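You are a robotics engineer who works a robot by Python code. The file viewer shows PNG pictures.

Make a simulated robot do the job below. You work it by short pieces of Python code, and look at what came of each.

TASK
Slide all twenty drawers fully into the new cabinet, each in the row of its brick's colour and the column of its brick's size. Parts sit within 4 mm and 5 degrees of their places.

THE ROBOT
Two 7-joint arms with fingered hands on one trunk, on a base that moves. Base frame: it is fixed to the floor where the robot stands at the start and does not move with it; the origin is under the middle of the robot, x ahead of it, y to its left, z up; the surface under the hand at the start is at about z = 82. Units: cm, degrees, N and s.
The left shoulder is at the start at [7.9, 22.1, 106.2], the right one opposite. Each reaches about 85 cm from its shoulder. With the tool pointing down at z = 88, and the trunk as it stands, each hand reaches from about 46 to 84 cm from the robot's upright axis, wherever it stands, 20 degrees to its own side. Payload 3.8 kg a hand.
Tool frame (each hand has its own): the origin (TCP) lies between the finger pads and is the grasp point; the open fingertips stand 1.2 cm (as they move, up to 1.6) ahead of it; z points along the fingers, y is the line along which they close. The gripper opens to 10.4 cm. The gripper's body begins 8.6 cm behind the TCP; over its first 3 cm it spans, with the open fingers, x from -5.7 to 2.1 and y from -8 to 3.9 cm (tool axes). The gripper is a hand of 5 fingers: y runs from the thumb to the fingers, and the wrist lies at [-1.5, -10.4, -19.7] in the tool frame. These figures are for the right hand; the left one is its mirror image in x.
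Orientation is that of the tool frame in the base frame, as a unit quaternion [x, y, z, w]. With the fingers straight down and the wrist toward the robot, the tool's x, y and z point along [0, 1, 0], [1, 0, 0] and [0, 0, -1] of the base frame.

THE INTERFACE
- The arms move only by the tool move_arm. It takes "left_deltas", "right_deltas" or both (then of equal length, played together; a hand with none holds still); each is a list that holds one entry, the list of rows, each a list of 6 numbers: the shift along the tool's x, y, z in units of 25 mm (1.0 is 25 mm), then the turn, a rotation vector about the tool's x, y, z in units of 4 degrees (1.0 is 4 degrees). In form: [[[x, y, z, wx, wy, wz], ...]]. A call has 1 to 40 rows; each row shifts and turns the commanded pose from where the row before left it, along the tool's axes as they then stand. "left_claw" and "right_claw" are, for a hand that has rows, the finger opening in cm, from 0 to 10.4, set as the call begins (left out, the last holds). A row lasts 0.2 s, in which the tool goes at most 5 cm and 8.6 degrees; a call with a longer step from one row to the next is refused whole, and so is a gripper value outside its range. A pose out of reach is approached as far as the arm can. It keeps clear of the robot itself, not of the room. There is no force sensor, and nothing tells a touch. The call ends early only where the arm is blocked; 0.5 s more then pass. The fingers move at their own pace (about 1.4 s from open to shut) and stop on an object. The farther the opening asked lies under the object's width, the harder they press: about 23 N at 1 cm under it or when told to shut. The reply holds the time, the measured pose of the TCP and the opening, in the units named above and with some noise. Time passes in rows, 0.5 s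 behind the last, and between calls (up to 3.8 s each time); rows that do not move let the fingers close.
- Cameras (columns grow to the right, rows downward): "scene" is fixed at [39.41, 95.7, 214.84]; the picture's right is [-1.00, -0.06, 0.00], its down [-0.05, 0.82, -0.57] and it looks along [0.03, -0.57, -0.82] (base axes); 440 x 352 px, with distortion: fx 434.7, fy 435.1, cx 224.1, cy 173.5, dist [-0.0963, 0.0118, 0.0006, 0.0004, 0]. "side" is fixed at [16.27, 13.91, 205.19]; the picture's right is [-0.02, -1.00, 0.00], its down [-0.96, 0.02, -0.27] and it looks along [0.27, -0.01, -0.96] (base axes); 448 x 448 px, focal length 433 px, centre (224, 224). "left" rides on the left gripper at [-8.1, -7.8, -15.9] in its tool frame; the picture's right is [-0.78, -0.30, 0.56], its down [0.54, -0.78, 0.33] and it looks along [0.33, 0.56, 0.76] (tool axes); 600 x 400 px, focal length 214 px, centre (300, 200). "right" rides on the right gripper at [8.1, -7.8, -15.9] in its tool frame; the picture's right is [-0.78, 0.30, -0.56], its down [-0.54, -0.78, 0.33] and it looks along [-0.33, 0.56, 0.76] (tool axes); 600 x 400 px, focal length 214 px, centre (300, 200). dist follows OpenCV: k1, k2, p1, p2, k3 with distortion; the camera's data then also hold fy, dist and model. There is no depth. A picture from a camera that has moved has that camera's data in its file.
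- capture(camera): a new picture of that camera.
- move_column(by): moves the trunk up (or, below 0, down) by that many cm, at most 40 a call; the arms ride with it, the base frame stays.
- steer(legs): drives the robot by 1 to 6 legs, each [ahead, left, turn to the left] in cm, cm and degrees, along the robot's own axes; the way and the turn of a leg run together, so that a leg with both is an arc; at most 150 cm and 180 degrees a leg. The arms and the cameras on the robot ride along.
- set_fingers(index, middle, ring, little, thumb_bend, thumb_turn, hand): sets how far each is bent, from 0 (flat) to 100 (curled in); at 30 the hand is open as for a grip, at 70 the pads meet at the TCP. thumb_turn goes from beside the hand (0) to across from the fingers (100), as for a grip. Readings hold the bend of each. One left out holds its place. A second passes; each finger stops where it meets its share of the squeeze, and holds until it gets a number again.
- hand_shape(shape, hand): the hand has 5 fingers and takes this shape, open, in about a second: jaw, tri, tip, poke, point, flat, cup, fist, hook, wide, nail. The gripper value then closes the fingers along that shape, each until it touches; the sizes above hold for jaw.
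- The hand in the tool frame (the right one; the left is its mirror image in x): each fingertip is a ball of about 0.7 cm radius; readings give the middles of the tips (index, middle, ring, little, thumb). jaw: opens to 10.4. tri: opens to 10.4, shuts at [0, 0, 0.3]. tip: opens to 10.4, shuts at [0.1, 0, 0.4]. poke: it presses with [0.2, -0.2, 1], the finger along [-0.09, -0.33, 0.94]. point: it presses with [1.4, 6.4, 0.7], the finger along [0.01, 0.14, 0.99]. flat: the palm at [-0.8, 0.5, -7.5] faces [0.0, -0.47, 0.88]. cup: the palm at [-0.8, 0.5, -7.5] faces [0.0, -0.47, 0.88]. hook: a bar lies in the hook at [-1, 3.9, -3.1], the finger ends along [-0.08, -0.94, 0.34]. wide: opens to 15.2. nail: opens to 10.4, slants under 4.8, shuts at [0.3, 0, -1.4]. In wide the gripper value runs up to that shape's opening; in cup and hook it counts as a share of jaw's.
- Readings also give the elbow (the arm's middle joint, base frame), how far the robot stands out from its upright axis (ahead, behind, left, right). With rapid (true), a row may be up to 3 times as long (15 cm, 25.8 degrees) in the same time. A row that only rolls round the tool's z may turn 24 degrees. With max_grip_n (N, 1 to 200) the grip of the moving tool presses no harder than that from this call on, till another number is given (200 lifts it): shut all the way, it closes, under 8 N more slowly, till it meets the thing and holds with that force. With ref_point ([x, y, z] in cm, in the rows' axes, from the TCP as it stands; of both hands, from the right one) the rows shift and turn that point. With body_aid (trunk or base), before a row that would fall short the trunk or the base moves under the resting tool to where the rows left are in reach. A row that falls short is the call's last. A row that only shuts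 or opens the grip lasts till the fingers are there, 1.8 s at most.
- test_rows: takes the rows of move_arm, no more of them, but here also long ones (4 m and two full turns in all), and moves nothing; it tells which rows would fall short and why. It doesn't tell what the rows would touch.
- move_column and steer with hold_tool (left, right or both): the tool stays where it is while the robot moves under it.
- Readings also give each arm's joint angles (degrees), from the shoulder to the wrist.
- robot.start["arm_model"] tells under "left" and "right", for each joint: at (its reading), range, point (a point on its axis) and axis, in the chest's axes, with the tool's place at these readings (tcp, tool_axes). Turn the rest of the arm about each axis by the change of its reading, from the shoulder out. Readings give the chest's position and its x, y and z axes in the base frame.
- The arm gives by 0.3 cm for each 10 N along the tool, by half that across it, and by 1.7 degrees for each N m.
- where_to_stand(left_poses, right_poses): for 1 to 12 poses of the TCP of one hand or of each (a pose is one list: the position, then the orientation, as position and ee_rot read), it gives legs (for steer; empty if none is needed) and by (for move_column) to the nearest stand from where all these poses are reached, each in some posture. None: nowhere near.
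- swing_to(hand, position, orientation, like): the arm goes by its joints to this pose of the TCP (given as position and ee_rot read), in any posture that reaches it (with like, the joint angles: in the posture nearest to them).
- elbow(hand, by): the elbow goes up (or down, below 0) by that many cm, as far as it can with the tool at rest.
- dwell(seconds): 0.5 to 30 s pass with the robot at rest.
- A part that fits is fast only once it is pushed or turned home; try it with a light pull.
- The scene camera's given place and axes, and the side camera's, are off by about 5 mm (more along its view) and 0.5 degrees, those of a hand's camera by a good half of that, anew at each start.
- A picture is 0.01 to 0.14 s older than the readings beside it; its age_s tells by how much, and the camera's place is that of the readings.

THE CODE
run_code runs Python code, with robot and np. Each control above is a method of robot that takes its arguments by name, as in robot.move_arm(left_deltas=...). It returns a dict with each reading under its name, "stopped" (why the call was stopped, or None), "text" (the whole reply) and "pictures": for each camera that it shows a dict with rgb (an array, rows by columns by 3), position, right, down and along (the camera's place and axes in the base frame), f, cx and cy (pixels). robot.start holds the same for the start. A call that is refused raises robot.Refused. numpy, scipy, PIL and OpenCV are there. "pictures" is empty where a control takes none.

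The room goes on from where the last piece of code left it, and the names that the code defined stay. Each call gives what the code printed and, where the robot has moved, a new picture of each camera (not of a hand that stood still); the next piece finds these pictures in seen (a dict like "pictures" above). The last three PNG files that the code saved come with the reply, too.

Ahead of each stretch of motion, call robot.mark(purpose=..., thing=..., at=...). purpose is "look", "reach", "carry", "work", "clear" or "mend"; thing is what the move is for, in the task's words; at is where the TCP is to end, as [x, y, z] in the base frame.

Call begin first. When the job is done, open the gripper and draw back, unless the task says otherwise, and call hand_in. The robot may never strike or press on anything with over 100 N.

Request:
begin()

```text
The code runs in /workdir/runs/start0.
time_s: 0.0
left_position: [39.21, 34.89, 118.14]
left_ee_rot: [0.707, 0.707, 0.0, 0.0]
left_width: 10.37
left_shape: jaw
left_bend: [30.0, 30.0, 30.0, 30.0, 30.0, 97.0]
left_fingertips: [[-0.56, 5.82, 0.28], [1.09, 5.85, 0.39], [2.84, 5.97, 0.02], [4.28, 5.62, -1.93], [-0.1, -5.84, 0.13]]
left_joint angles: [34.6, 108.7, 28.4, 110.2, 110.7, -93.7, 28.1]
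left_elbow: [6.29, 49.17, 117.17]
right_position: [59.54, -10.71, 121.77]
right_ee_rot: [0.707, 0.707, -0.001, -0.001]
right_width: 10.35
right_shape: jaw
right_bend: [30.0, 30.0, 30.0, 30.0, 30.0, 97.0]
right_fingertips: [[0.6, 5.81, 0.3], [-1.09, 5.97, 0.34], [-2.87, 5.91, 0.03], [-4.35, 5.64, -1.93], [-0.03, -5.94, 0.19]]
right_joint angles: [129.6, 21.9, -63.7, 66.6, -109.0, 105.4, -140.3]
right_elbow: [32.52, -30.56, 119.65]
trunk travel left (down, up): [-15.0, 30.6]
robot x, y, heading: [0.21, 0.1, -0.2]
stands out: [67.1, 33.1, 56.8, 38.4]
chest position: [4.11, -0.02, 107.05]
chest axes: [[0.97, 0.0, -0.243], [0.0, 1.0, -0.0001], [0.243, 0.0001, 0.97]]
at 0 s; pictures: scene, right, left, side
```

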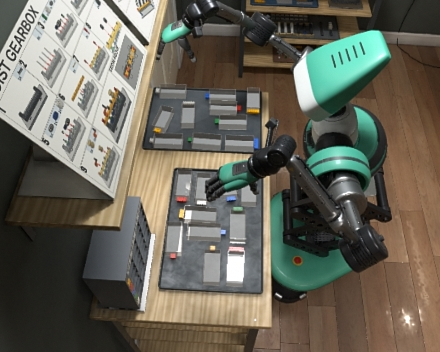

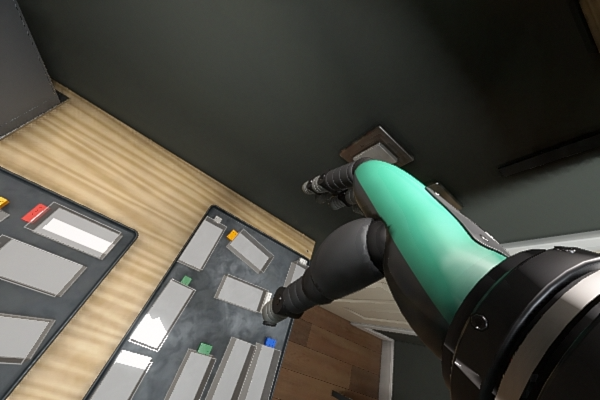

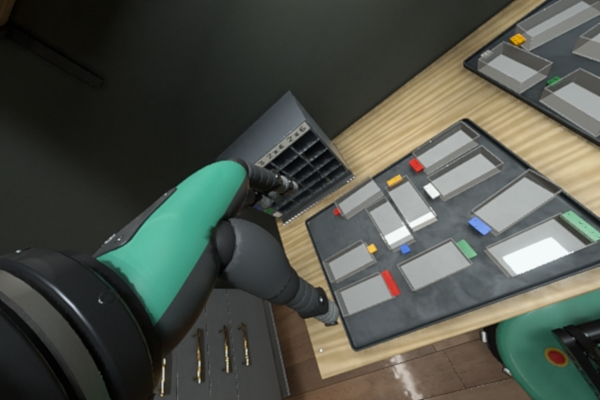

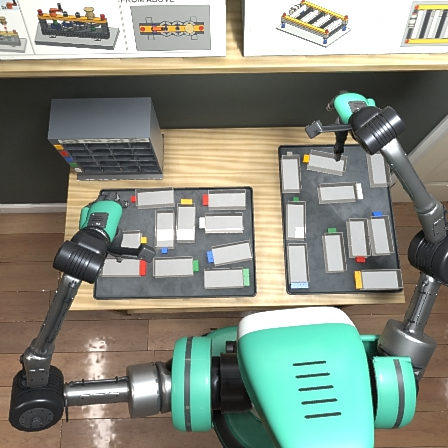

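```python
from PIL import Image
import cv2, json, os
print(os.getcwd(), os.listdir('.'))
S=robot.start
for k,v in S.items():
    if k not in('pictures','text'): print(k, v)
for c,p in S['pictures'].items():
    print(c,{k:(v if k!='rgb' else v.shape) for k,v in p.items()})
def up(img,box=None,s=4,name='a.png',interp=cv2.INTER_CUBIC):
    if box is not None:
        x0,y0,x1,y1=box; img=img[y0:y1,x0:x1]
    im=cv2.resize(np.ascontiguousarray(img),None,fx=s,fy=s,interpolation=interp)
    Image.fromarray(im).save(name)
P=S['pictures']
up(P['side']['rgb'],(40,85,270,315),5,'a.png')
up(P['side']['rgb'],(250,100,430,315),5,'b.png')
up(P['left']['rgb'],(230,60,600,380),4,'c.png')
```

```text
/workdir/runs/start0 ['now.json', '.link', '.new', '.mark', '.shown', 'printed.txt', 'pics']
stopped None
time_s 0.0
left_position [39.21, 34.89, 118.14]
left_ee_rot [0.707, 0.707, 0.0, 0.0]
left_width 10.37
left_shape jaw
left_bend [30.0, 30.0, 30.0, 30.0, 30.0, 97.0]
left_fingertips [[-0.56, 5.82, 0.28], [1.09, 5.85, 0.39], [2.84, 5.97, 0.02], [4.28, 5.62, -1.93], [-0.1, -5.84, 0.13]]
left_joint angles [34.6, 108.7, 28.4, 110.2, 110.7, -93.7, 28.1]
left_elbow [6.29, 49.17, 117.17]
right_position [59.54, -10.71, 121.77]
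right_ee_rot [0.707, 0.707, -0.001, -0.001]
right_width 10.35
right_shape jaw
right_bend [30.0, 30.0, 30.0, 30.0, 30.0, 97.0]
right_fingertips [[0.6, 5.81, 0.3], [-1.09, 5.97, 0.34], [-2.87, 5.91, 0.03], [-4.35, 5.64, -1.93], [-0.03, -5.94, 0.19]]
right_joint angles [129.6, 21.9, -63.7, 66.6, -109.0, 105.4, -140.3]
right_elbow [32.52, -30.56, 119.65]
trunk travel left (down, up) [-15.0, 30.6]
robot x, y, heading [0.21, 0.1, -0.2]
stands out [67.1, 33.1, 56.8, 38.4]
chest position [4.11, -0.02, 107.05]
chest axes [[0.97, 0.0, -0.243], [0.0, 1.0, -0.0001], [0.243, 0.0001, 0.97]]
arm_model {'left': {'at': [34.6, 108.74, 28.39, 110.21, 110.67, -93.72, 28.12], 'range': [[-66.0, 170.0], [-23.0, 147.0], [-147.0, 147.0], [2.0, 144.0], [-164.0, 164.0], [-115.0, 115.0], [-172.0, 172.0]], 'point': [[3.96, 15.2, 0.02], [3.96, 22.1, 0.02], [2.37, 30.4, 2.34], [0.02, 49.3, 10.32], [5.27, 46.84, 19.55], [16.47, 36.34, 35.73], [20.75, 36.34, 32.27]], 'axis': [[0.0, -1.0, -0.0001], [0.823, 0.0, 0.5681], [0.1825, -0.947, -0.2644], [0.8645, 0.2827, -0.4155], [-0.5025, 0.4706, -0.7253], [-0.2963, -0.8818, -0.3669], [-0.7779, -0.0001, 0.6284]], 'slides': [False, False, False, False, False, False, False], 'tcp': [31.4, 34.84, 19.14], 'tool_axes': [[0.0001, 1.0, 0.0003], [0.97, -0.0002, 0.2431], [0.2431, 0.0003, -0.97]]}, 'right': {'at': [129.62, 21.88, -63.71, 66.62, -109.01, 105.37, -140.31], 'range': [[-66.0, 170.0], [-23.0, 147.0], [-147.0, 147.0], [2.0, 144.0], [-164.0, 164.0], [-115.0, 115.0], [-172.0, 172.0]], 'point': [[3.97, -15.22, 0.02], [3.97, -22.12, 0.02], [10.23, -25.38, 5.2], [24.76, -30.54, 18.94], [29.46, -26.07, 27.7], [35.27, -12.34, 44.29], [39.55, -12.33, 40.83]], 'axis': [[0.0, -1.0, -0.0001], [0.6379, 0.0001, -0.7701], [0.7146, -0.3727, 0.5919], [-0.699, -0.411, 0.5852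], [0.2605, 0.6157, 0.7436], [-0.402, 0.7695, -0.4963], [0.7774, 0.0004, -0.629]], 'slides': [False, False, False, False, False, False, False], 'tcp': [50.19, -10.83, 27.68], 'tool_axes': [[-0.0004, 1.0, 0.0002], [0.9702, 0.0004, 0.2424], [0.2424, 0.0003, -0.9702]]}}
scene {'position': array([ 39.41,  95.7 , 214.84]), 'right': array([-0.9984, -0.0568,  0.    ]), 'down': array([-0.0466,  0.8187, -0.5723]), 'along': array([ 0.0325, -0.5714, -0.82  ]), 'f': 434.7, 'cx': 224.1, 'cy': 173.5, 'fy': 435.1, 'dist': array([-0.0963,  0.0118,  0.0006,  0.0004,  0.    ]), 'model': 'radial', 'age_s': 0.084, 'rgb': (352, 440, 3)}
right {'position': array([ 51.78,  -2.72, 137.85]), 'right': array([ 0.2974, -0.7763,  0.5558]), 'down': array([-0.7769, -0.5353, -0.3319]), 'along': array([ 0.5551, -0.333 , -0.7622]), 'f': 214.2, 'cx': 300.0, 'cy': 200.0, 'age_s': 0.081, 'rgb': (400, 600, 3)}
left {'position': array([ 31.31,  26.78, 134.11]), 'right': array([-0.296 , -0.7754, -0.5578]), 'down': array([-0.777 ,  0.5352, -0.3316]), 'along': array([ 0.5556,  0.3352, -0.7609]), 'f': 214.2, 'cx': 300.0, 'cy': 200.0, 'age_s': 0.072, 'rgb': (400, 600, 3)}
side {'position': array([ 16.27,  13.91, 205.19]), 'right': array([-0.0194, -0.9998,  0.    ]), 'down': array([-0.9637,  0.0187, -0.2662]), 'along': array([ 0.2662, -0.0052, -0.9639]), 'f': 432.7, 'cx': 224.0, 'cy': 224.0, 'age_s': 0.101, 'rgb': (448, 448, 3)}
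at 0 s; pictures: a.png, b.png, c.png
```

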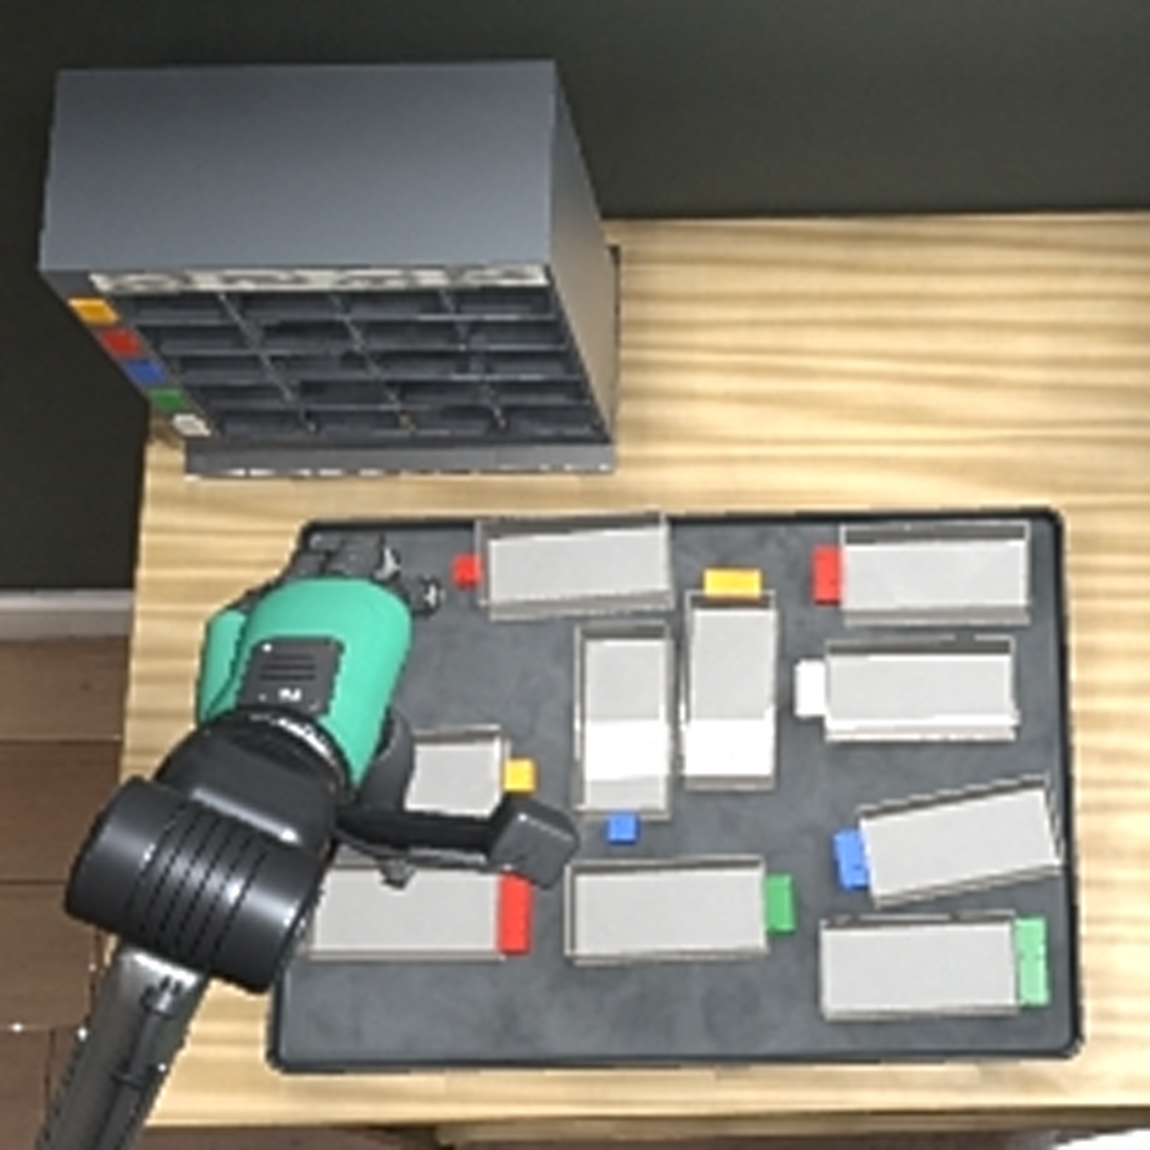

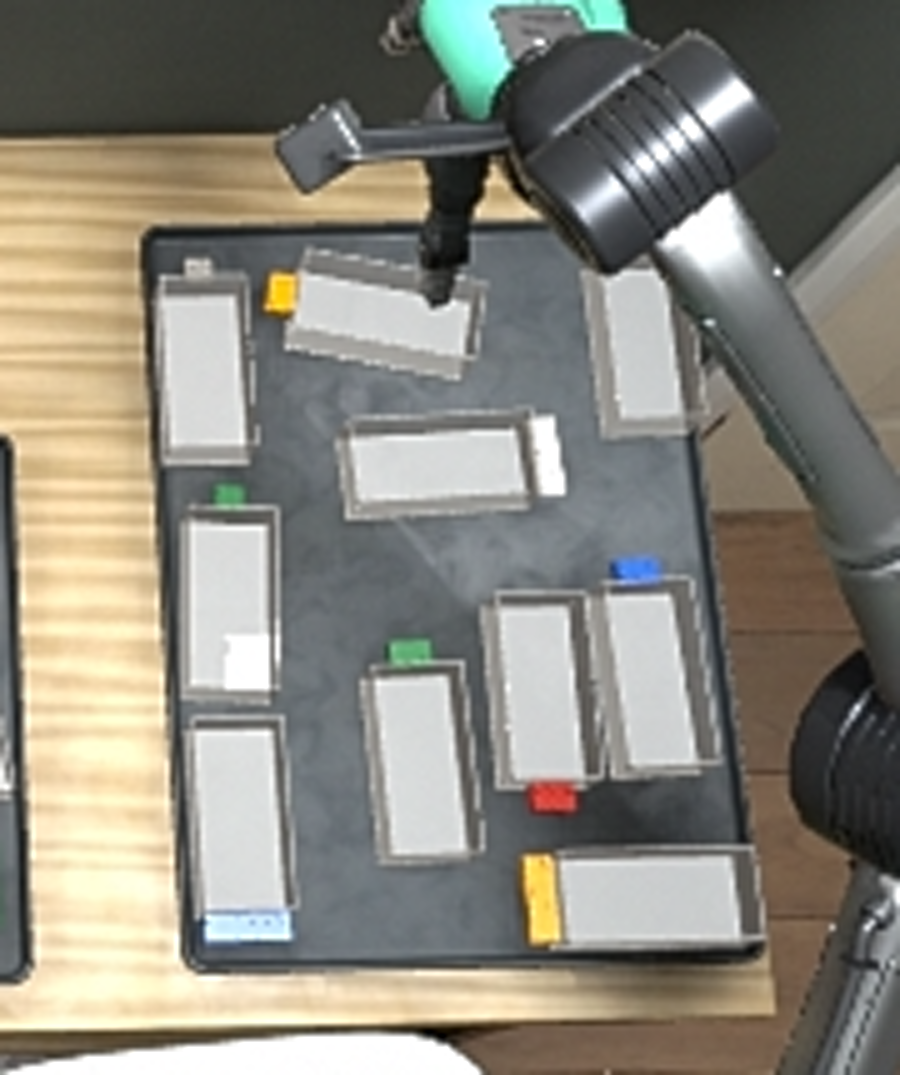

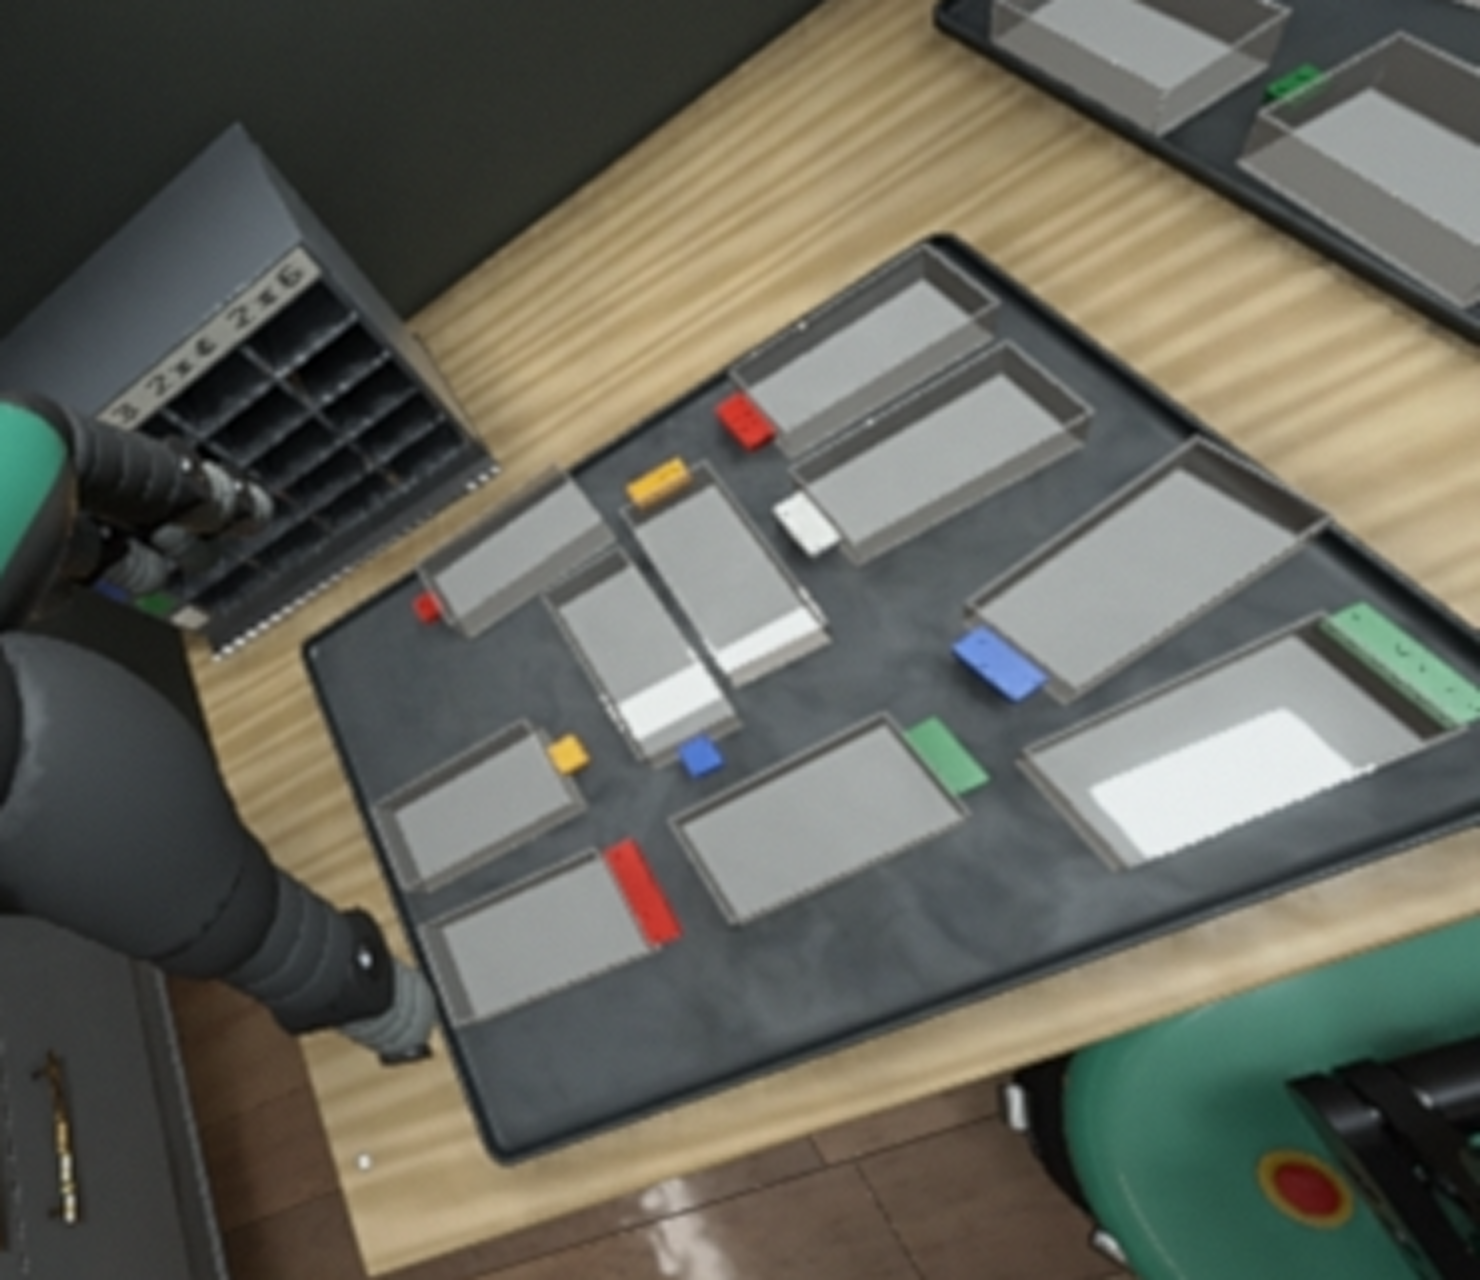

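```python
up(P['scene']['rgb'],(70,70,290,340),5,'a.png')
up(P['right']['rgb'],(0,160,340,400),4,'b.png')
up(P['side']['rgb'],None,3,'c.png')
print(os.listdir('pics'))
print([m for m in dir(robot) if not m.startswith('_')])
```

```text
['001_scene.png', '001_right.png', '000_scene.png', '000_left.json', '001_right.json', '000_left.png', '000_scene.json', '001_side.png', '001_side.json', '000_right.png', '001_left.png', '001_left.json', '000_side.json', '001_scene.json', '000_right.json', '000_side.png']
['Refused', 'start']
at 0 s; pictures: a.png, b.png, c.png
```

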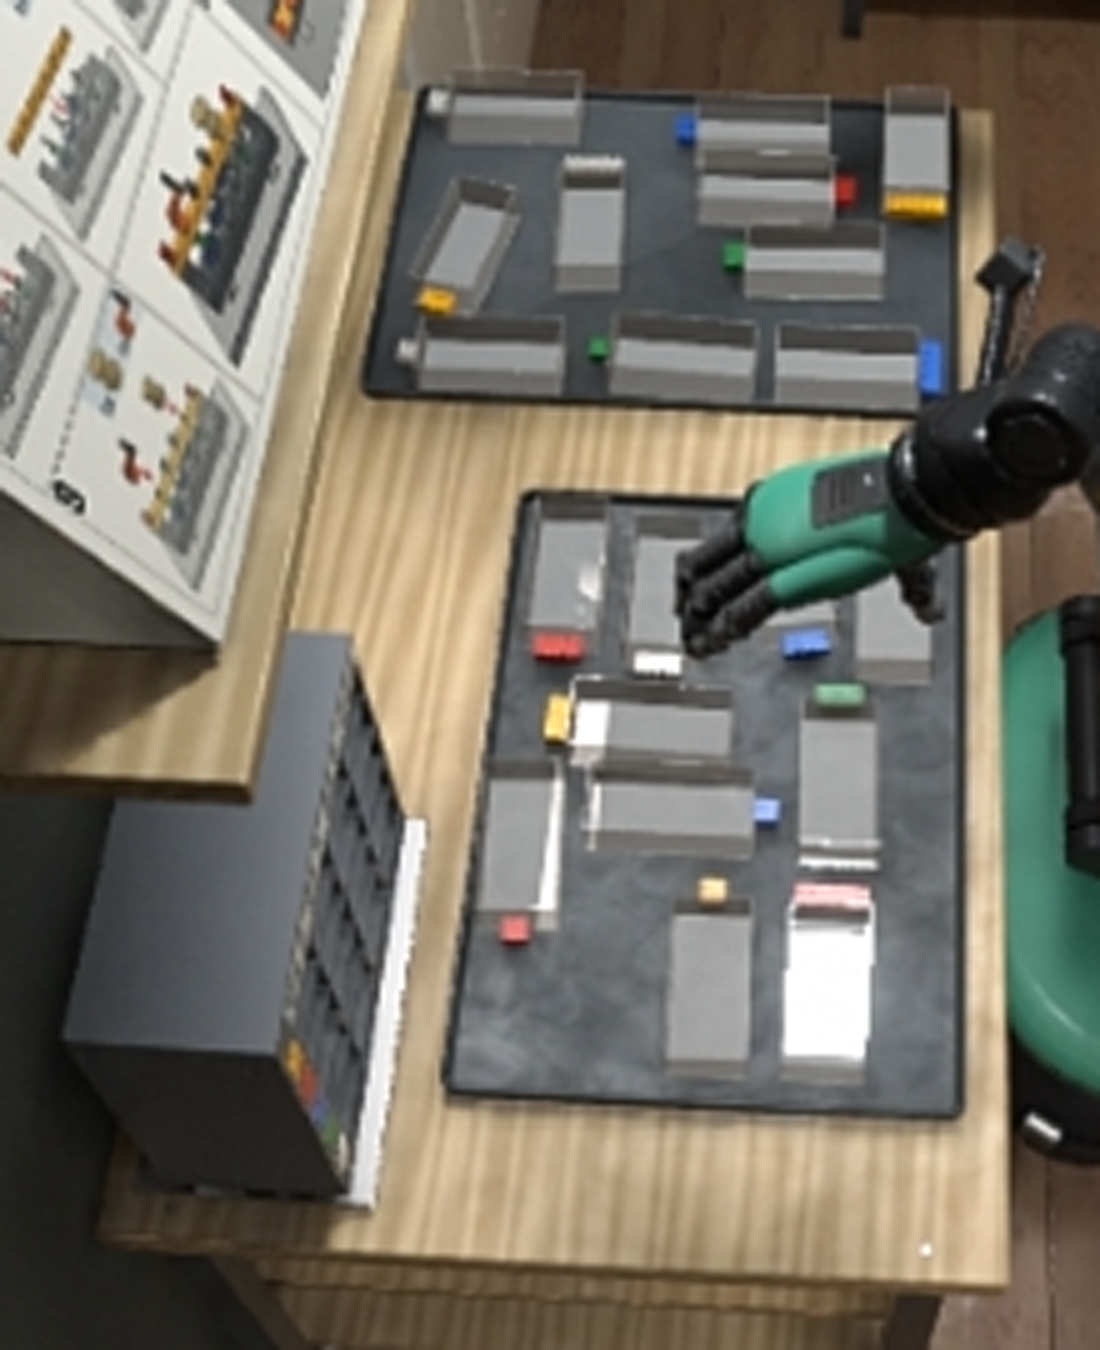

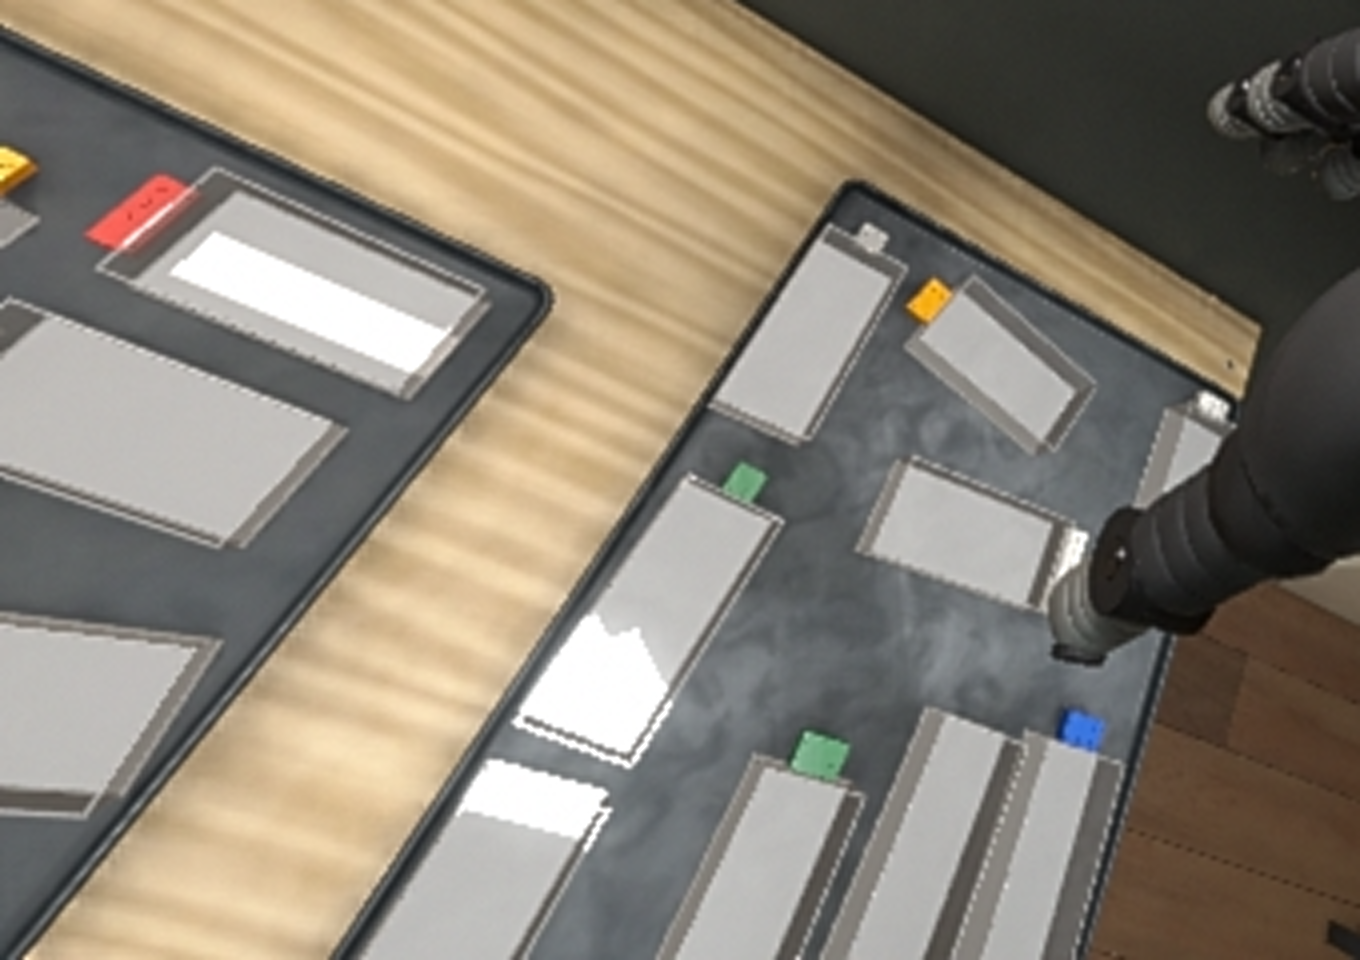

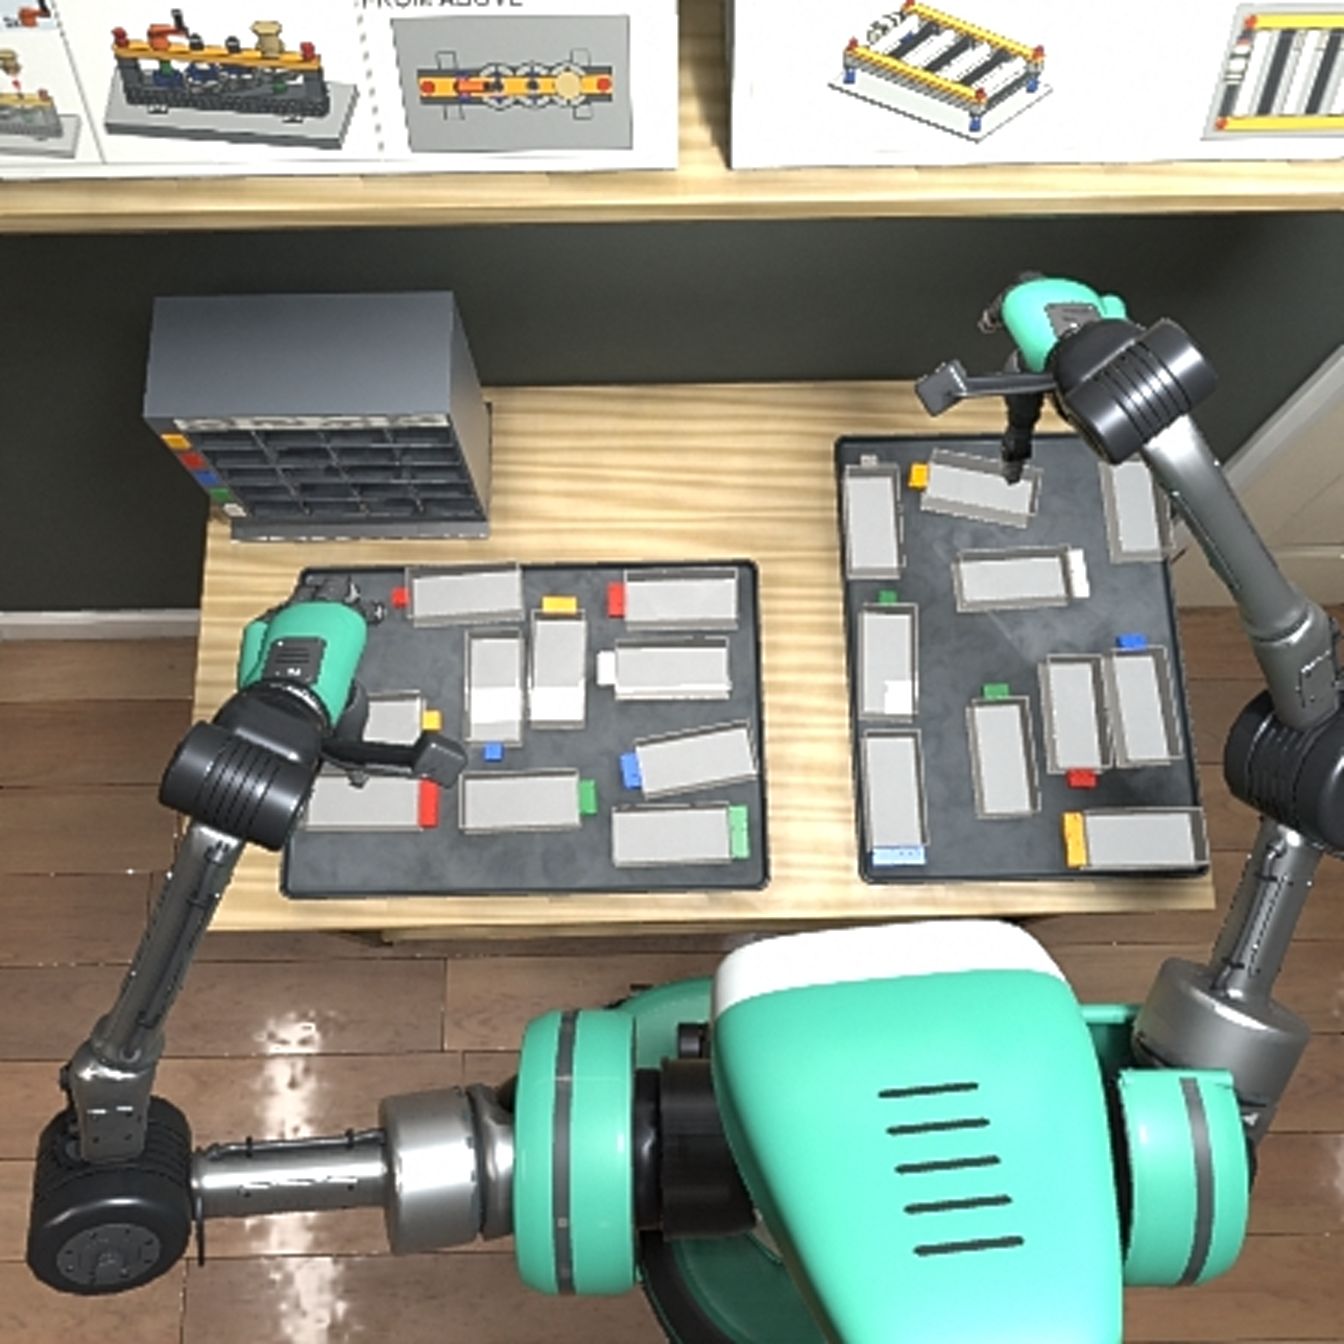

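```python
lib = r'''
import numpy as np, cv2, pickle, os
from PIL import Image
from scipy.spatial.transform import Rotation as Rot, Slerp
from scipy.optimize import least_squares
np.set_printoptions(precision=3,suppress=True,linewidth=160)
def up(img,box=None,s=4,name='a.png',interp=cv2.INTER_CUBIC,gamma=None,grid=None):
    x0=y0=0
    if box is not None:
        x0,y0,x1,y1=box; img=img[y0:y1,x0:x1]
    img=np.ascontiguousarray(img).astype(np.float32)
    if gamma: img=255*(img/255)**gamma
    im=cv2.resize(img,None,fx=s,fy=s,interpolation=interp)
    im=np.clip(im,0,255).astype(np.uint8)
    if name: Image.fromarray(im).save(name)
    return im
def camR(c):
    R=np.array([c['right'],c['down'],c['along']],float).T
    u,s,vt=np.linalg.svd(R); return u@vt
def proj(c,X):
    X=np.asarray(X,float); sh=X.shape[:-1]; X=X.reshape(-1,3)
    R=c['R'] if 'R' in c else camR(c)
    Y=(X-np.asarray(c['position']))@R
    z=np.maximum(Y[:,2],1e-3)
    x=Y[:,0]/z; y=Y[:,1]/z
    if 'dist' in c:
        k1,k2,p1,p2,k3=c['dist']; r2=x*x+y*y; d=1+k1*r2+k2*r2**2+k3*r2**3
        x,y=x*d+2*p1*x*y+p2*(r2+2*x*x), y*d+p1*(r2+2*y*y)+2*p2*x*y
    return np.stack([c['f']*x+c['cx'],c.get('fy',c['f'])*y+c['cy']],-1).reshape(sh+(2,))
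def ray(c,uv):
    u,v=uv; x=(u-c['cx'])/c['f']; y=(v-c['cy'])/c.get('fy',c['f'])
    if 'dist' in c:
        k1,k2,p1,p2,k3=c['dist']; x0,y0=x,y
        for i in range(20):
            r2=x*x+y*y; d=1+k1*r2+k2*r2**2+k3*r2**3
            x,y=(x0-2*p1*x*y-p2*(r2+2*x*x))/d,(y0-p1*(r2+2*y*y)-2*p2*x*y)/d
    R=c['R'] if 'R' in c else camR(c)
    d=R@np.array([x,y,1.]); return np.asarray(c['position'],float),d/np.linalg.norm(d)
def onz(c,uv,z):
    o,d=ray(c,uv); return o+d*(z-o[2])/d[2]
def onx(c,uv,x):
    o,d=ray(c,uv); return o+d*(x-o[0])/d[0]
def tri(obs):
    A=np.zeros((3,3));b=np.zeros(3)
    for c,uv in obs:
        o,d=ray(c,uv);M=np.eye(3)-np.outer(d,d);A+=M;b+=M@o
    X=np.linalg.solve(A,b)
    return X,[np.round(proj(c,X)-uv,2) for c,uv in obs]
'''
open('lib.py','w').write(lib); exec(lib)
def avgcap(cam,n=8):
    ims=[];ps=[]
    for i in range(n):
        r=robot.capture(camera=cam); p=r['pictures'][cam]; ims.append(p['rgb'].astype(np.float32)); ps.append(p)
    c=dict(ps[-1]); c['rgb']=np.mean(ims,0)
    for k in('position','right','down','along'): c[k]=np.mean([p[k] for p in ps],0)
    c['sd']=np.std([p['position'] for p in ps],0); c['isd']=np.std(ims,0).mean()
    return c,r
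import time
C0={}
for cam in('side','scene','left','right'):
    t=time.time();C0[cam],r=avgcap(cam,6); print(cam,C0[cam]['sd'],C0[cam]['isd'],C0[cam]['position'],r['time_s'],time.time()-t)
print(r['text'])
pickle.dump(C0,open('C0.pkl','wb'))
```

```text
Traceback (most recent call last):
  File "code3", line 63, in <module>
    t=time.time();C0[cam],r=avgcap(cam,6); print(cam,C0[cam]['sd'],C0[cam]['isd'],C0[cam]['position'],r['time_s'],time.time()-t)
                                                                                                      ~^^^^^^^^^^
KeyError: 'time_s'
at 0 s; pictures: none, as the robot has not moved
```

```python
print(r.keys(), r['text'])
C0={}
for cam in('side','scene','left','right'):
    t=time.time();C0[cam],r=avgcap(cam,6); print(cam,C0[cam]['sd'],C0[cam]['isd'],C0[cam]['position'],time.time()-t)
pickle.dump(C0,open('C0.pkl','wb'))
up(C0['side']['rgb'],(40,85,180,195),10,'a.png',gamma=0.7)
up(C0['left']['rgb'],(230,80,370,235),9,'b.png',gamma=0.7)
up(C0['scene']['rgb'],(75,185,170,320),9,'c.png',gamma=0.7)
```

```text
dict_keys(['stopped', 'text', 'taken', 'pictures']) taken
side [0. 0. 0.] 0.7437785 [ 16.27  13.91 205.19] 2.13718843460083
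scene [0. 0. 0.] 0.69173163 [ 39.41  95.7  214.84] 2.3113460540771484
left [0. 0. 0.] 4.2861757 [ 31.31  26.78 134.11] 2.083702802658081
right [0. 0. 0.] 4.8447833 [ 51.78  -2.72 137.85] 2.1726908683776855
at 0 s; pictures: a.png, b.png, c.png
```

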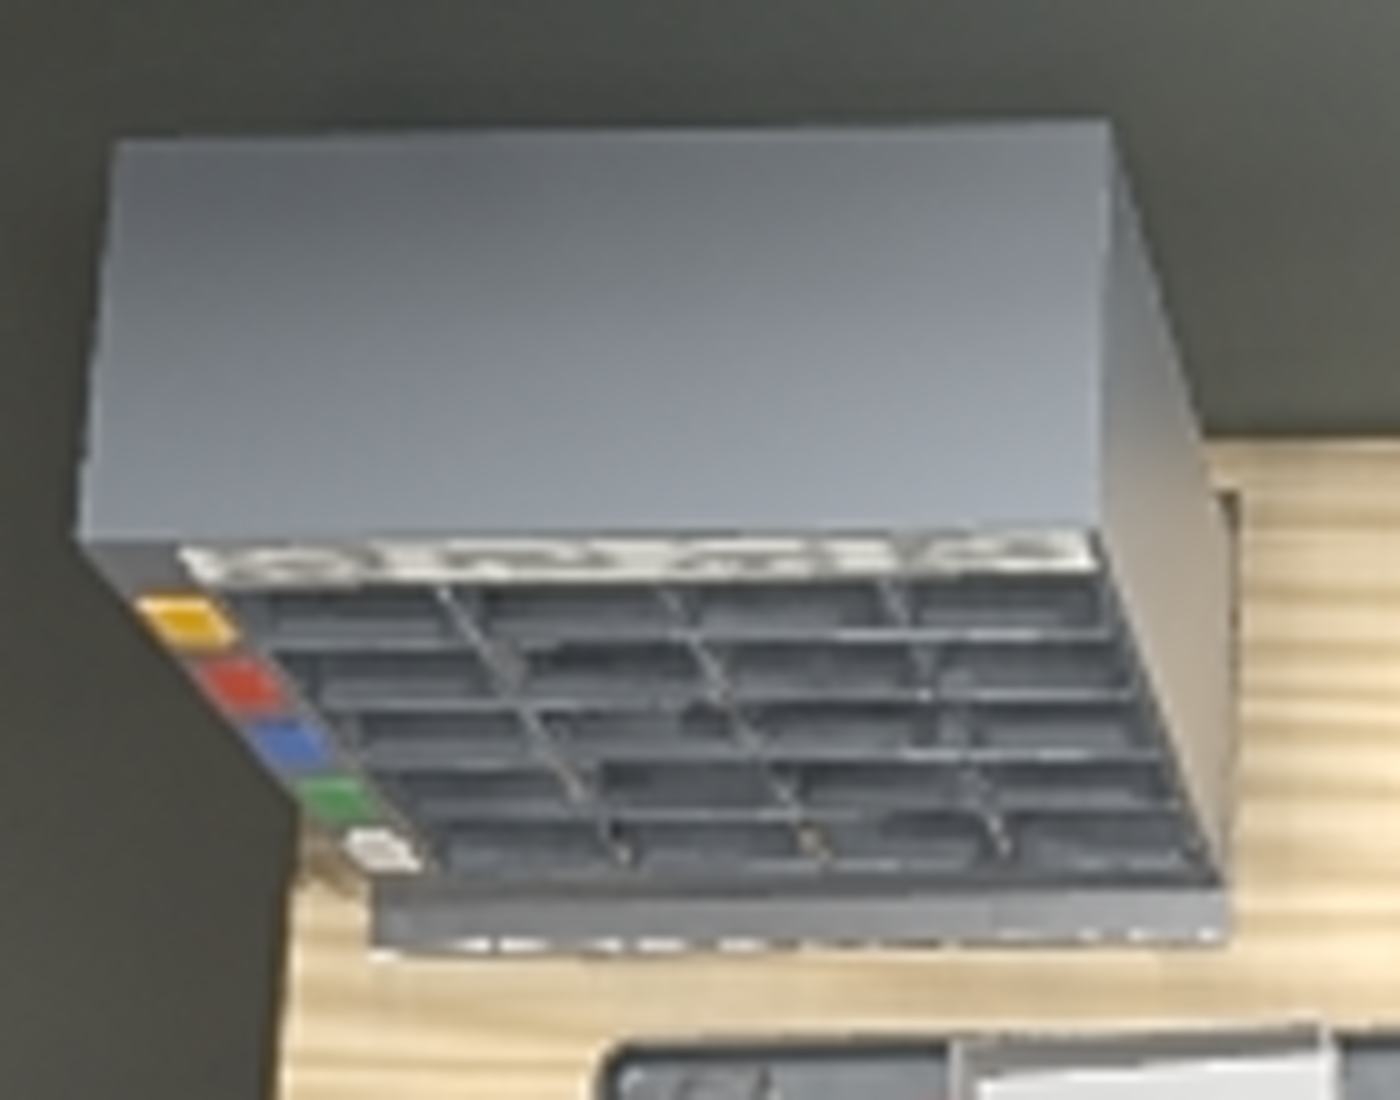

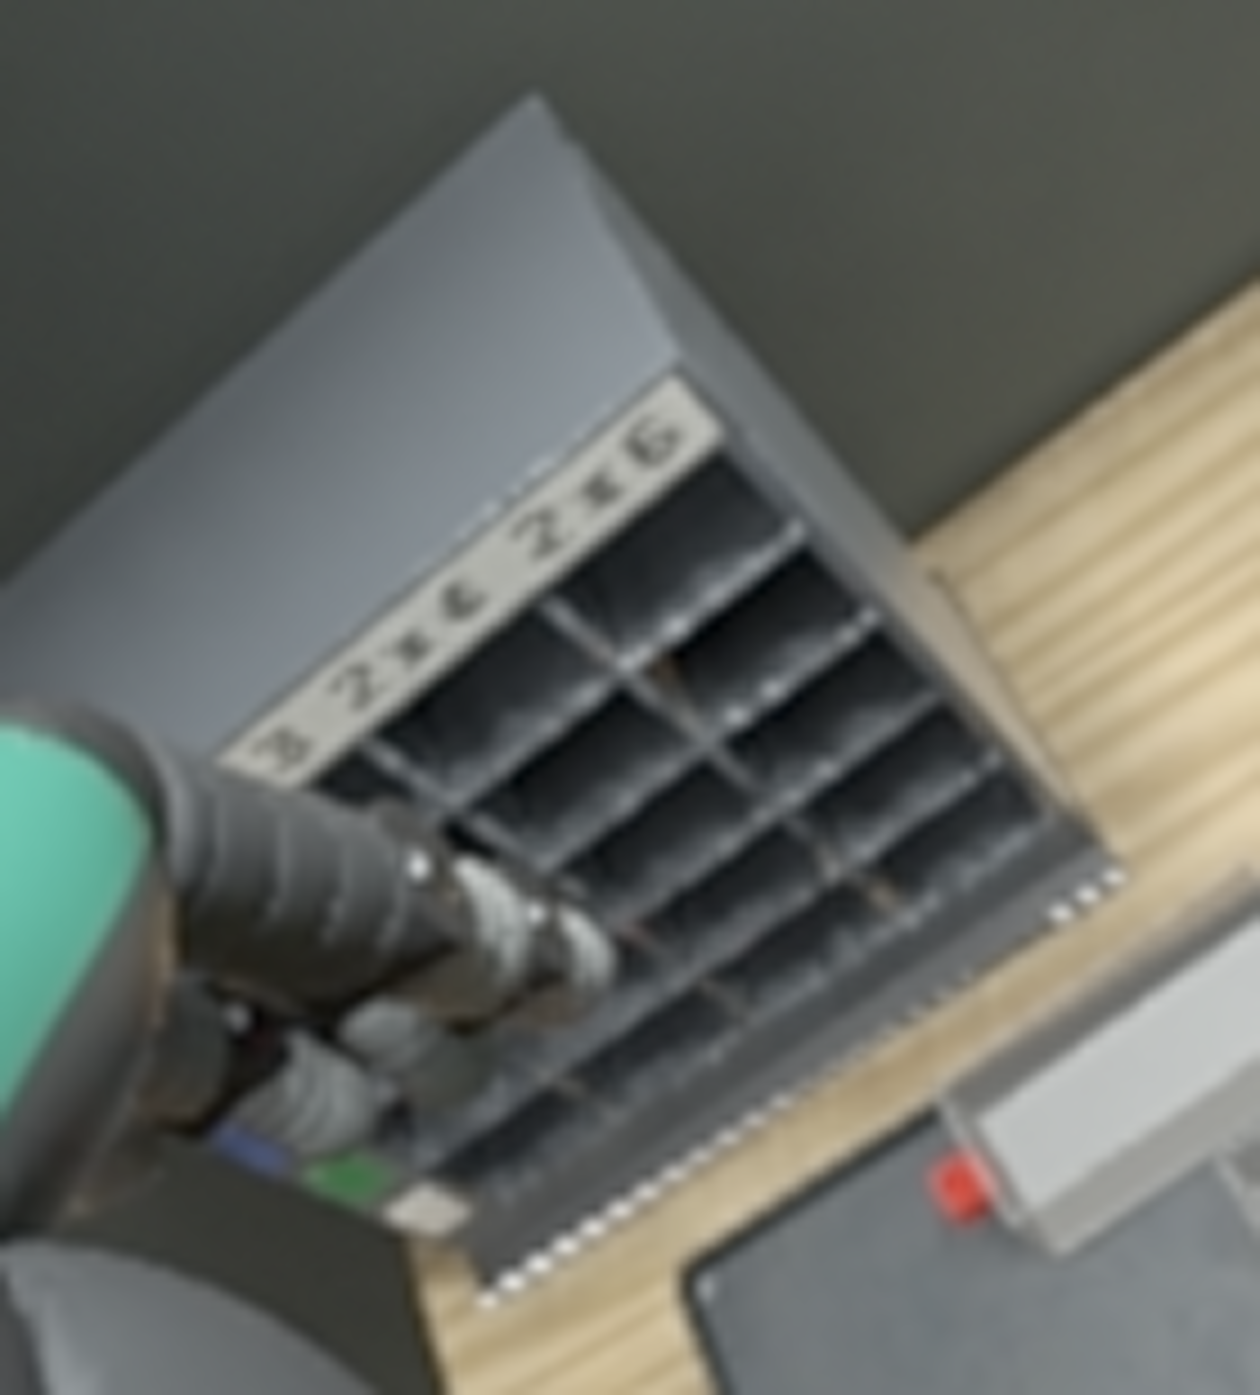

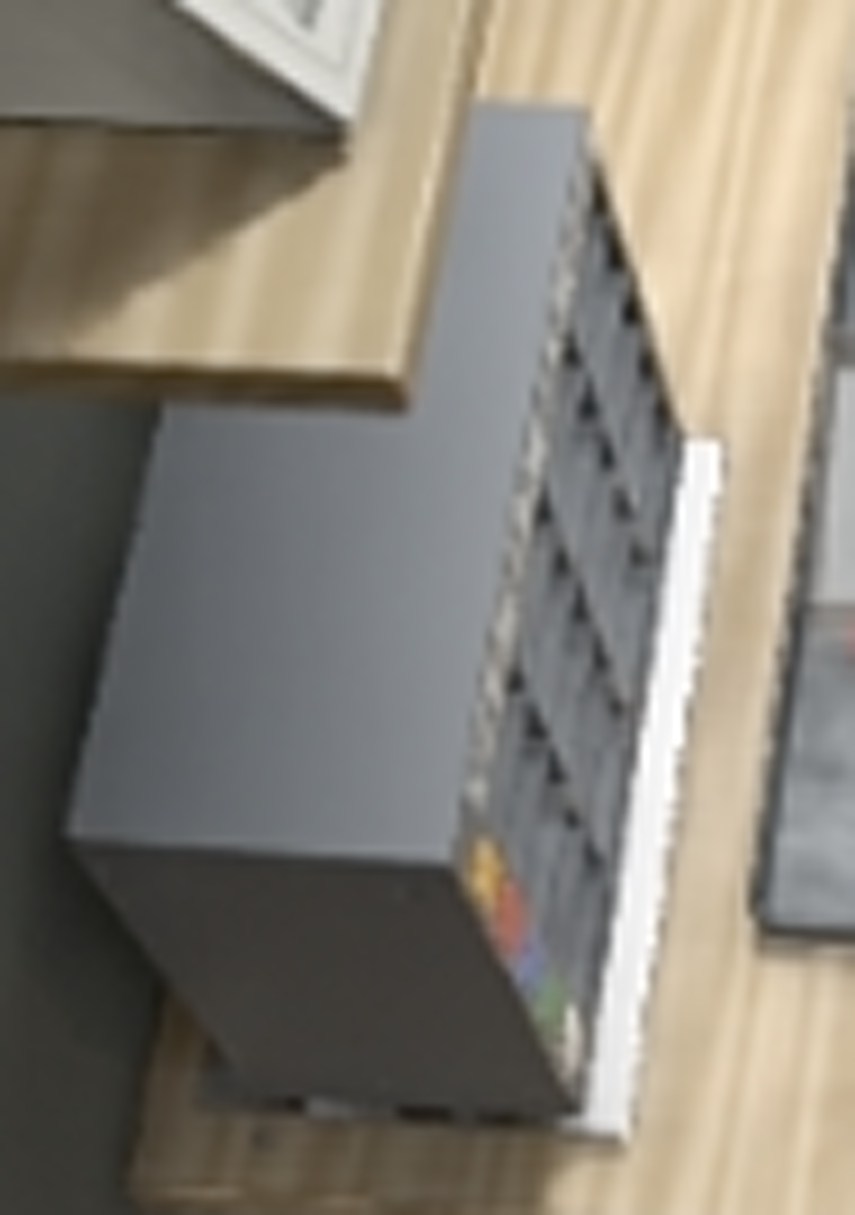

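```python
def px(off,s): return lambda X,Y: np.array([off[0]+X/s,off[1]+Y/s])
sA=px((40,85),10); lA=px((230,80),9); cA=px((75,185),9)
sd,sc,lf,rt=C0['side'],C0['scene'],C0['left'],C0['right']
pts={'TBL':[('side',sA(118,143)),('scene',cA(68,835))],
'TBR':[('side',sA(1110,121)),('left',lA(535,93))],
'TFL':[('side',sA(80,540)),('scene',cA(455,865))],
'TFR':[('side',sA(1098,524)),('left',lA(680,362)),('scene',cA(587,105))],
'BFL':[('side',sA(372,960)),('left',lA(480,1308)),('scene',cA(628,1140))],
'BFR':[('side',sA(1227,940)),('left',lA(1128,877)),('scene',cA(722,437))]}
s1=px((40,85),5); s2=px((250,100),5); l1=px((230,60),4); c1=px((70,70),5); r1=px((0,160),4)
pts.update({
'r2':[('side',s1(466,572)),('left',l1(427,607)),('scene',c1(514,929))],
'r4':[('side',s1(826,575)),('left',l1(745,421)),('scene',c1(558,646)),('right',r1(140,213))],
'y4':[('side',s1(732,583)),('left',l1(657,482)),('scene',c1(557,719))],
'w4':[('side',s1(810,688)),('left',l1(806,523)),('scene',c1(657,662))],
'b4':[('side',s1(851,859)),('left',l1(999,665)),('scene',c1(805,643))],
'g4':[('side',s1(779,903)),('left',l1(946,756)),('scene',c1(839,694))],
'b2':[('side',s1(622,828)),('left',l1(700,756)),('scene',c1(765,810))],
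'y2':[('side',s1(519,775)),('left',l1(568,754)),('scene',c1(712,888))],
'r6':[('side',s1(514,913)),('left',l1(643,892)),('scene',c1(832,895))],
'w2':[('side',s2(198,267)),('right',r1(872,238)),('scene',c1(406,350))],
'y3':[('side',s2(281,292)),('right',r1(929,301)),('scene',c1(436,299))],
'g2':[('side',s2(229,495)),('right',r1(745,482)),('scene',c1(598,349)),('left',l1(1293,83))],
'g3':[('side',s2(409,652)),('right',r1(820,754)),('scene',c1(734,256))],
'b3':[('side',s2(635,569)),('right',r1(1082,730)),('scene',c1(686,130))],
'w3':[('right',r1(1212,405)),('scene',c1(437,100))],
'w6':[('side',s2(547,456)),('scene',c1(594,163))],
'r3':[('side',s2(553,797)),('scene',c1(845,190))],
'y6':[('side',s2(540,898)),('scene',c1(915,205))],
'b6':[('side',s2(247,925)),('scene',c1(931,366))],
'tray1FR':[('side',s1(1060,510)),('left',l1(945,234)),('scene',c1(520,492)),('right',r1(553,297))],
'tray1FL':[('side',s1(305,521)),('left',l1(304,645)),('scene',c1(444,1095))],
'tray2FL':[('side',s2(142,229)),('right',r1(852,180)),('scene',c1(362,395)),('left',l1(935,12))],
'tabNL':[('left',l1(368,1275)),('scene',c1(1006,1283))],
'tabNR':[('side',s2(776,1013)),('scene',c1(993,113))],
})
for k,o in pts.items():
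    X,e=tri([(C0[c],uv) for c,uv in o]); print(k,X,[(c[:2],tuple(x)) for (c,_),x in zip(o,np.array(e).tolist())])
```

```text
TBL [ 77.941  56.501 107.463] [('si', (0.6, -3.15)), ('sc', (2.74, 1.46))]
TBR [ 77.261  31.433 107.343] [('si', (-0.27, -0.02)), ('le', (0.26, -0.18))]
TFL [ 66.644  56.495 107.413] [('si', (0.58, -2.47)), ('sc', (2.18, 1.08))]
TFR [ 66.688  31.243 107.17 ] [('si', (0.72, -2.37)), ('le', (0.07, -3.36)), ('sc', (2.87, 2.92))]
BFL [64.716 57.214 83.319] [('si', (-0.28, -1.66)), ('le', (0.28, -2.54)), ('sc', (3.54, 1.86))]
BFR [64.996 31.075 83.375] [('si', (1.16, -2.18)), ('le', (-0.67, -3.15)), ('sc', (3.83, 2.88))]
r2 [57.89  39.421 85.425] [('si', (0.71, -1.93)), ('le', (-0.5, -3.13)), ('sc', (3.78, 2.31))]
r4 [57.101 18.301 85.758] [('si', (0.99, -1.66)), ('le', (-1.29, -3.16)), ('sc', (4.26, 2.24)), ('ri', (2.56, -1.81))]
y4 [56.966 23.791 85.2  ] [('si', (1.08, -1.86)), ('le', (-0.86, -3.06)), ('sc', (3.27, 2.29))]
w4 [50.322 19.231 85.787] [('si', (1.15, -1.84)), ('le', (-1.55, -4.08)), ('sc', (3.71, 2.28))]
b4 [40.184 17.114 86.235] [('si', (0.68, -1.75)), ('le', (-2.33, -4.86)), ('sc', (3.76, 1.59))]
g4 [37.693 21.162 86.621] [('si', (0.54, -1.72)), ('le', (-2.41, -4.9)), ('sc', (3.8, 1.32))]
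b2 [42.247 29.977 85.991] [('si', (0.7, -1.72)), ('le', (-1.61, -4.12)), ('sc', (3.83, 1.53))]
y2 [45.368 35.839 86.001] [('si', (0.77, -1.52)), ('le', (-1.36, -3.91)), ('sc', (3.82, 1.66))]
r6 [37.563 35.832 86.236] [('si', (0.82, -2.0)), ('le', (-1.78, -3.88)), ('sc', (3.99, 1.19))]
w2 [71.636 -7.139 86.111] [('si', (1.06, -3.0)), ('ri', (1.9, -2.54)), ('sc', (3.9, 1.98))]
y3 [ 69.827 -11.906  86.557] [('si', (1.05, -3.35)), ('ri', (2.02, -2.73)), ('sc', (4.21, 2.07))]
g2 [56.98  -8.129 85.74 ] [('si', (1.1, -1.92)), ('ri', (1.76, -2.6)), ('sc', (4.0, 2.41)), ('le', (-0.5, -3.66))]
g3 [ 47.401 -17.31   87.455] [('si', (0.82, -3.71)), ('ri', (0.67, -1.98)), ('sc', (3.3, 1.01))]
b3 [ 52.062 -30.491  87.572] [('si', (0.56, -3.89)), ('ri', (1.22, -1.89)), ('sc', (3.52, 1.35))]
w3 [ 73.331 -33.126  87.072] [('ri', (3.31, -3.52)), ('sc', (2.79, 1.76))]
w6 [ 59.437 -26.651  87.034] [('si', (1.43, -4.76)), ('sc', (3.07, 1.77))]
r3 [ 39.145 -24.659  87.465] [('si', (1.11, -4.42)), ('sc', (2.88, 1.29))]
y6 [ 33.538 -23.304  87.59 ] [('si', (1.03, -4.43)), ('sc', (2.89, 1.18))]
b6 [32.21  -7.175 87.473] [('si', (0.88, -3.77)), ('sc', (2.62, 0.99))]
tray1FR [61.4    4.424 84.101] [('si', (0.92, -1.41)), ('le', (-1.68, -3.5)), ('sc', (4.61, 2.58)), ('ri', (3.0, -2.35))]
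tray1FL [61.702 49.715 83.155] [('si', (0.47, -0.69)), ('le', (-0.45, -2.46)), ('sc', (2.61, 1.71))]
tray2FL [75.137 -4.535 83.274] [('si', (1.76, -1.73)), ('ri', (1.67, -1.35)), ('sc', (3.64, 2.54)), ('le', (-2.03, -1.44))]
tabNL [26.536 59.047 83.742] [('le', (-1.32, -5.14)), ('sc', (2.98, -0.0))]
tabNR [ 27.193 -36.189  85.521] [('si', (0.9, -4.14)), ('sc', (2.58, 1.0))]
at 0 s; pictures: none, as the robot has not moved
```

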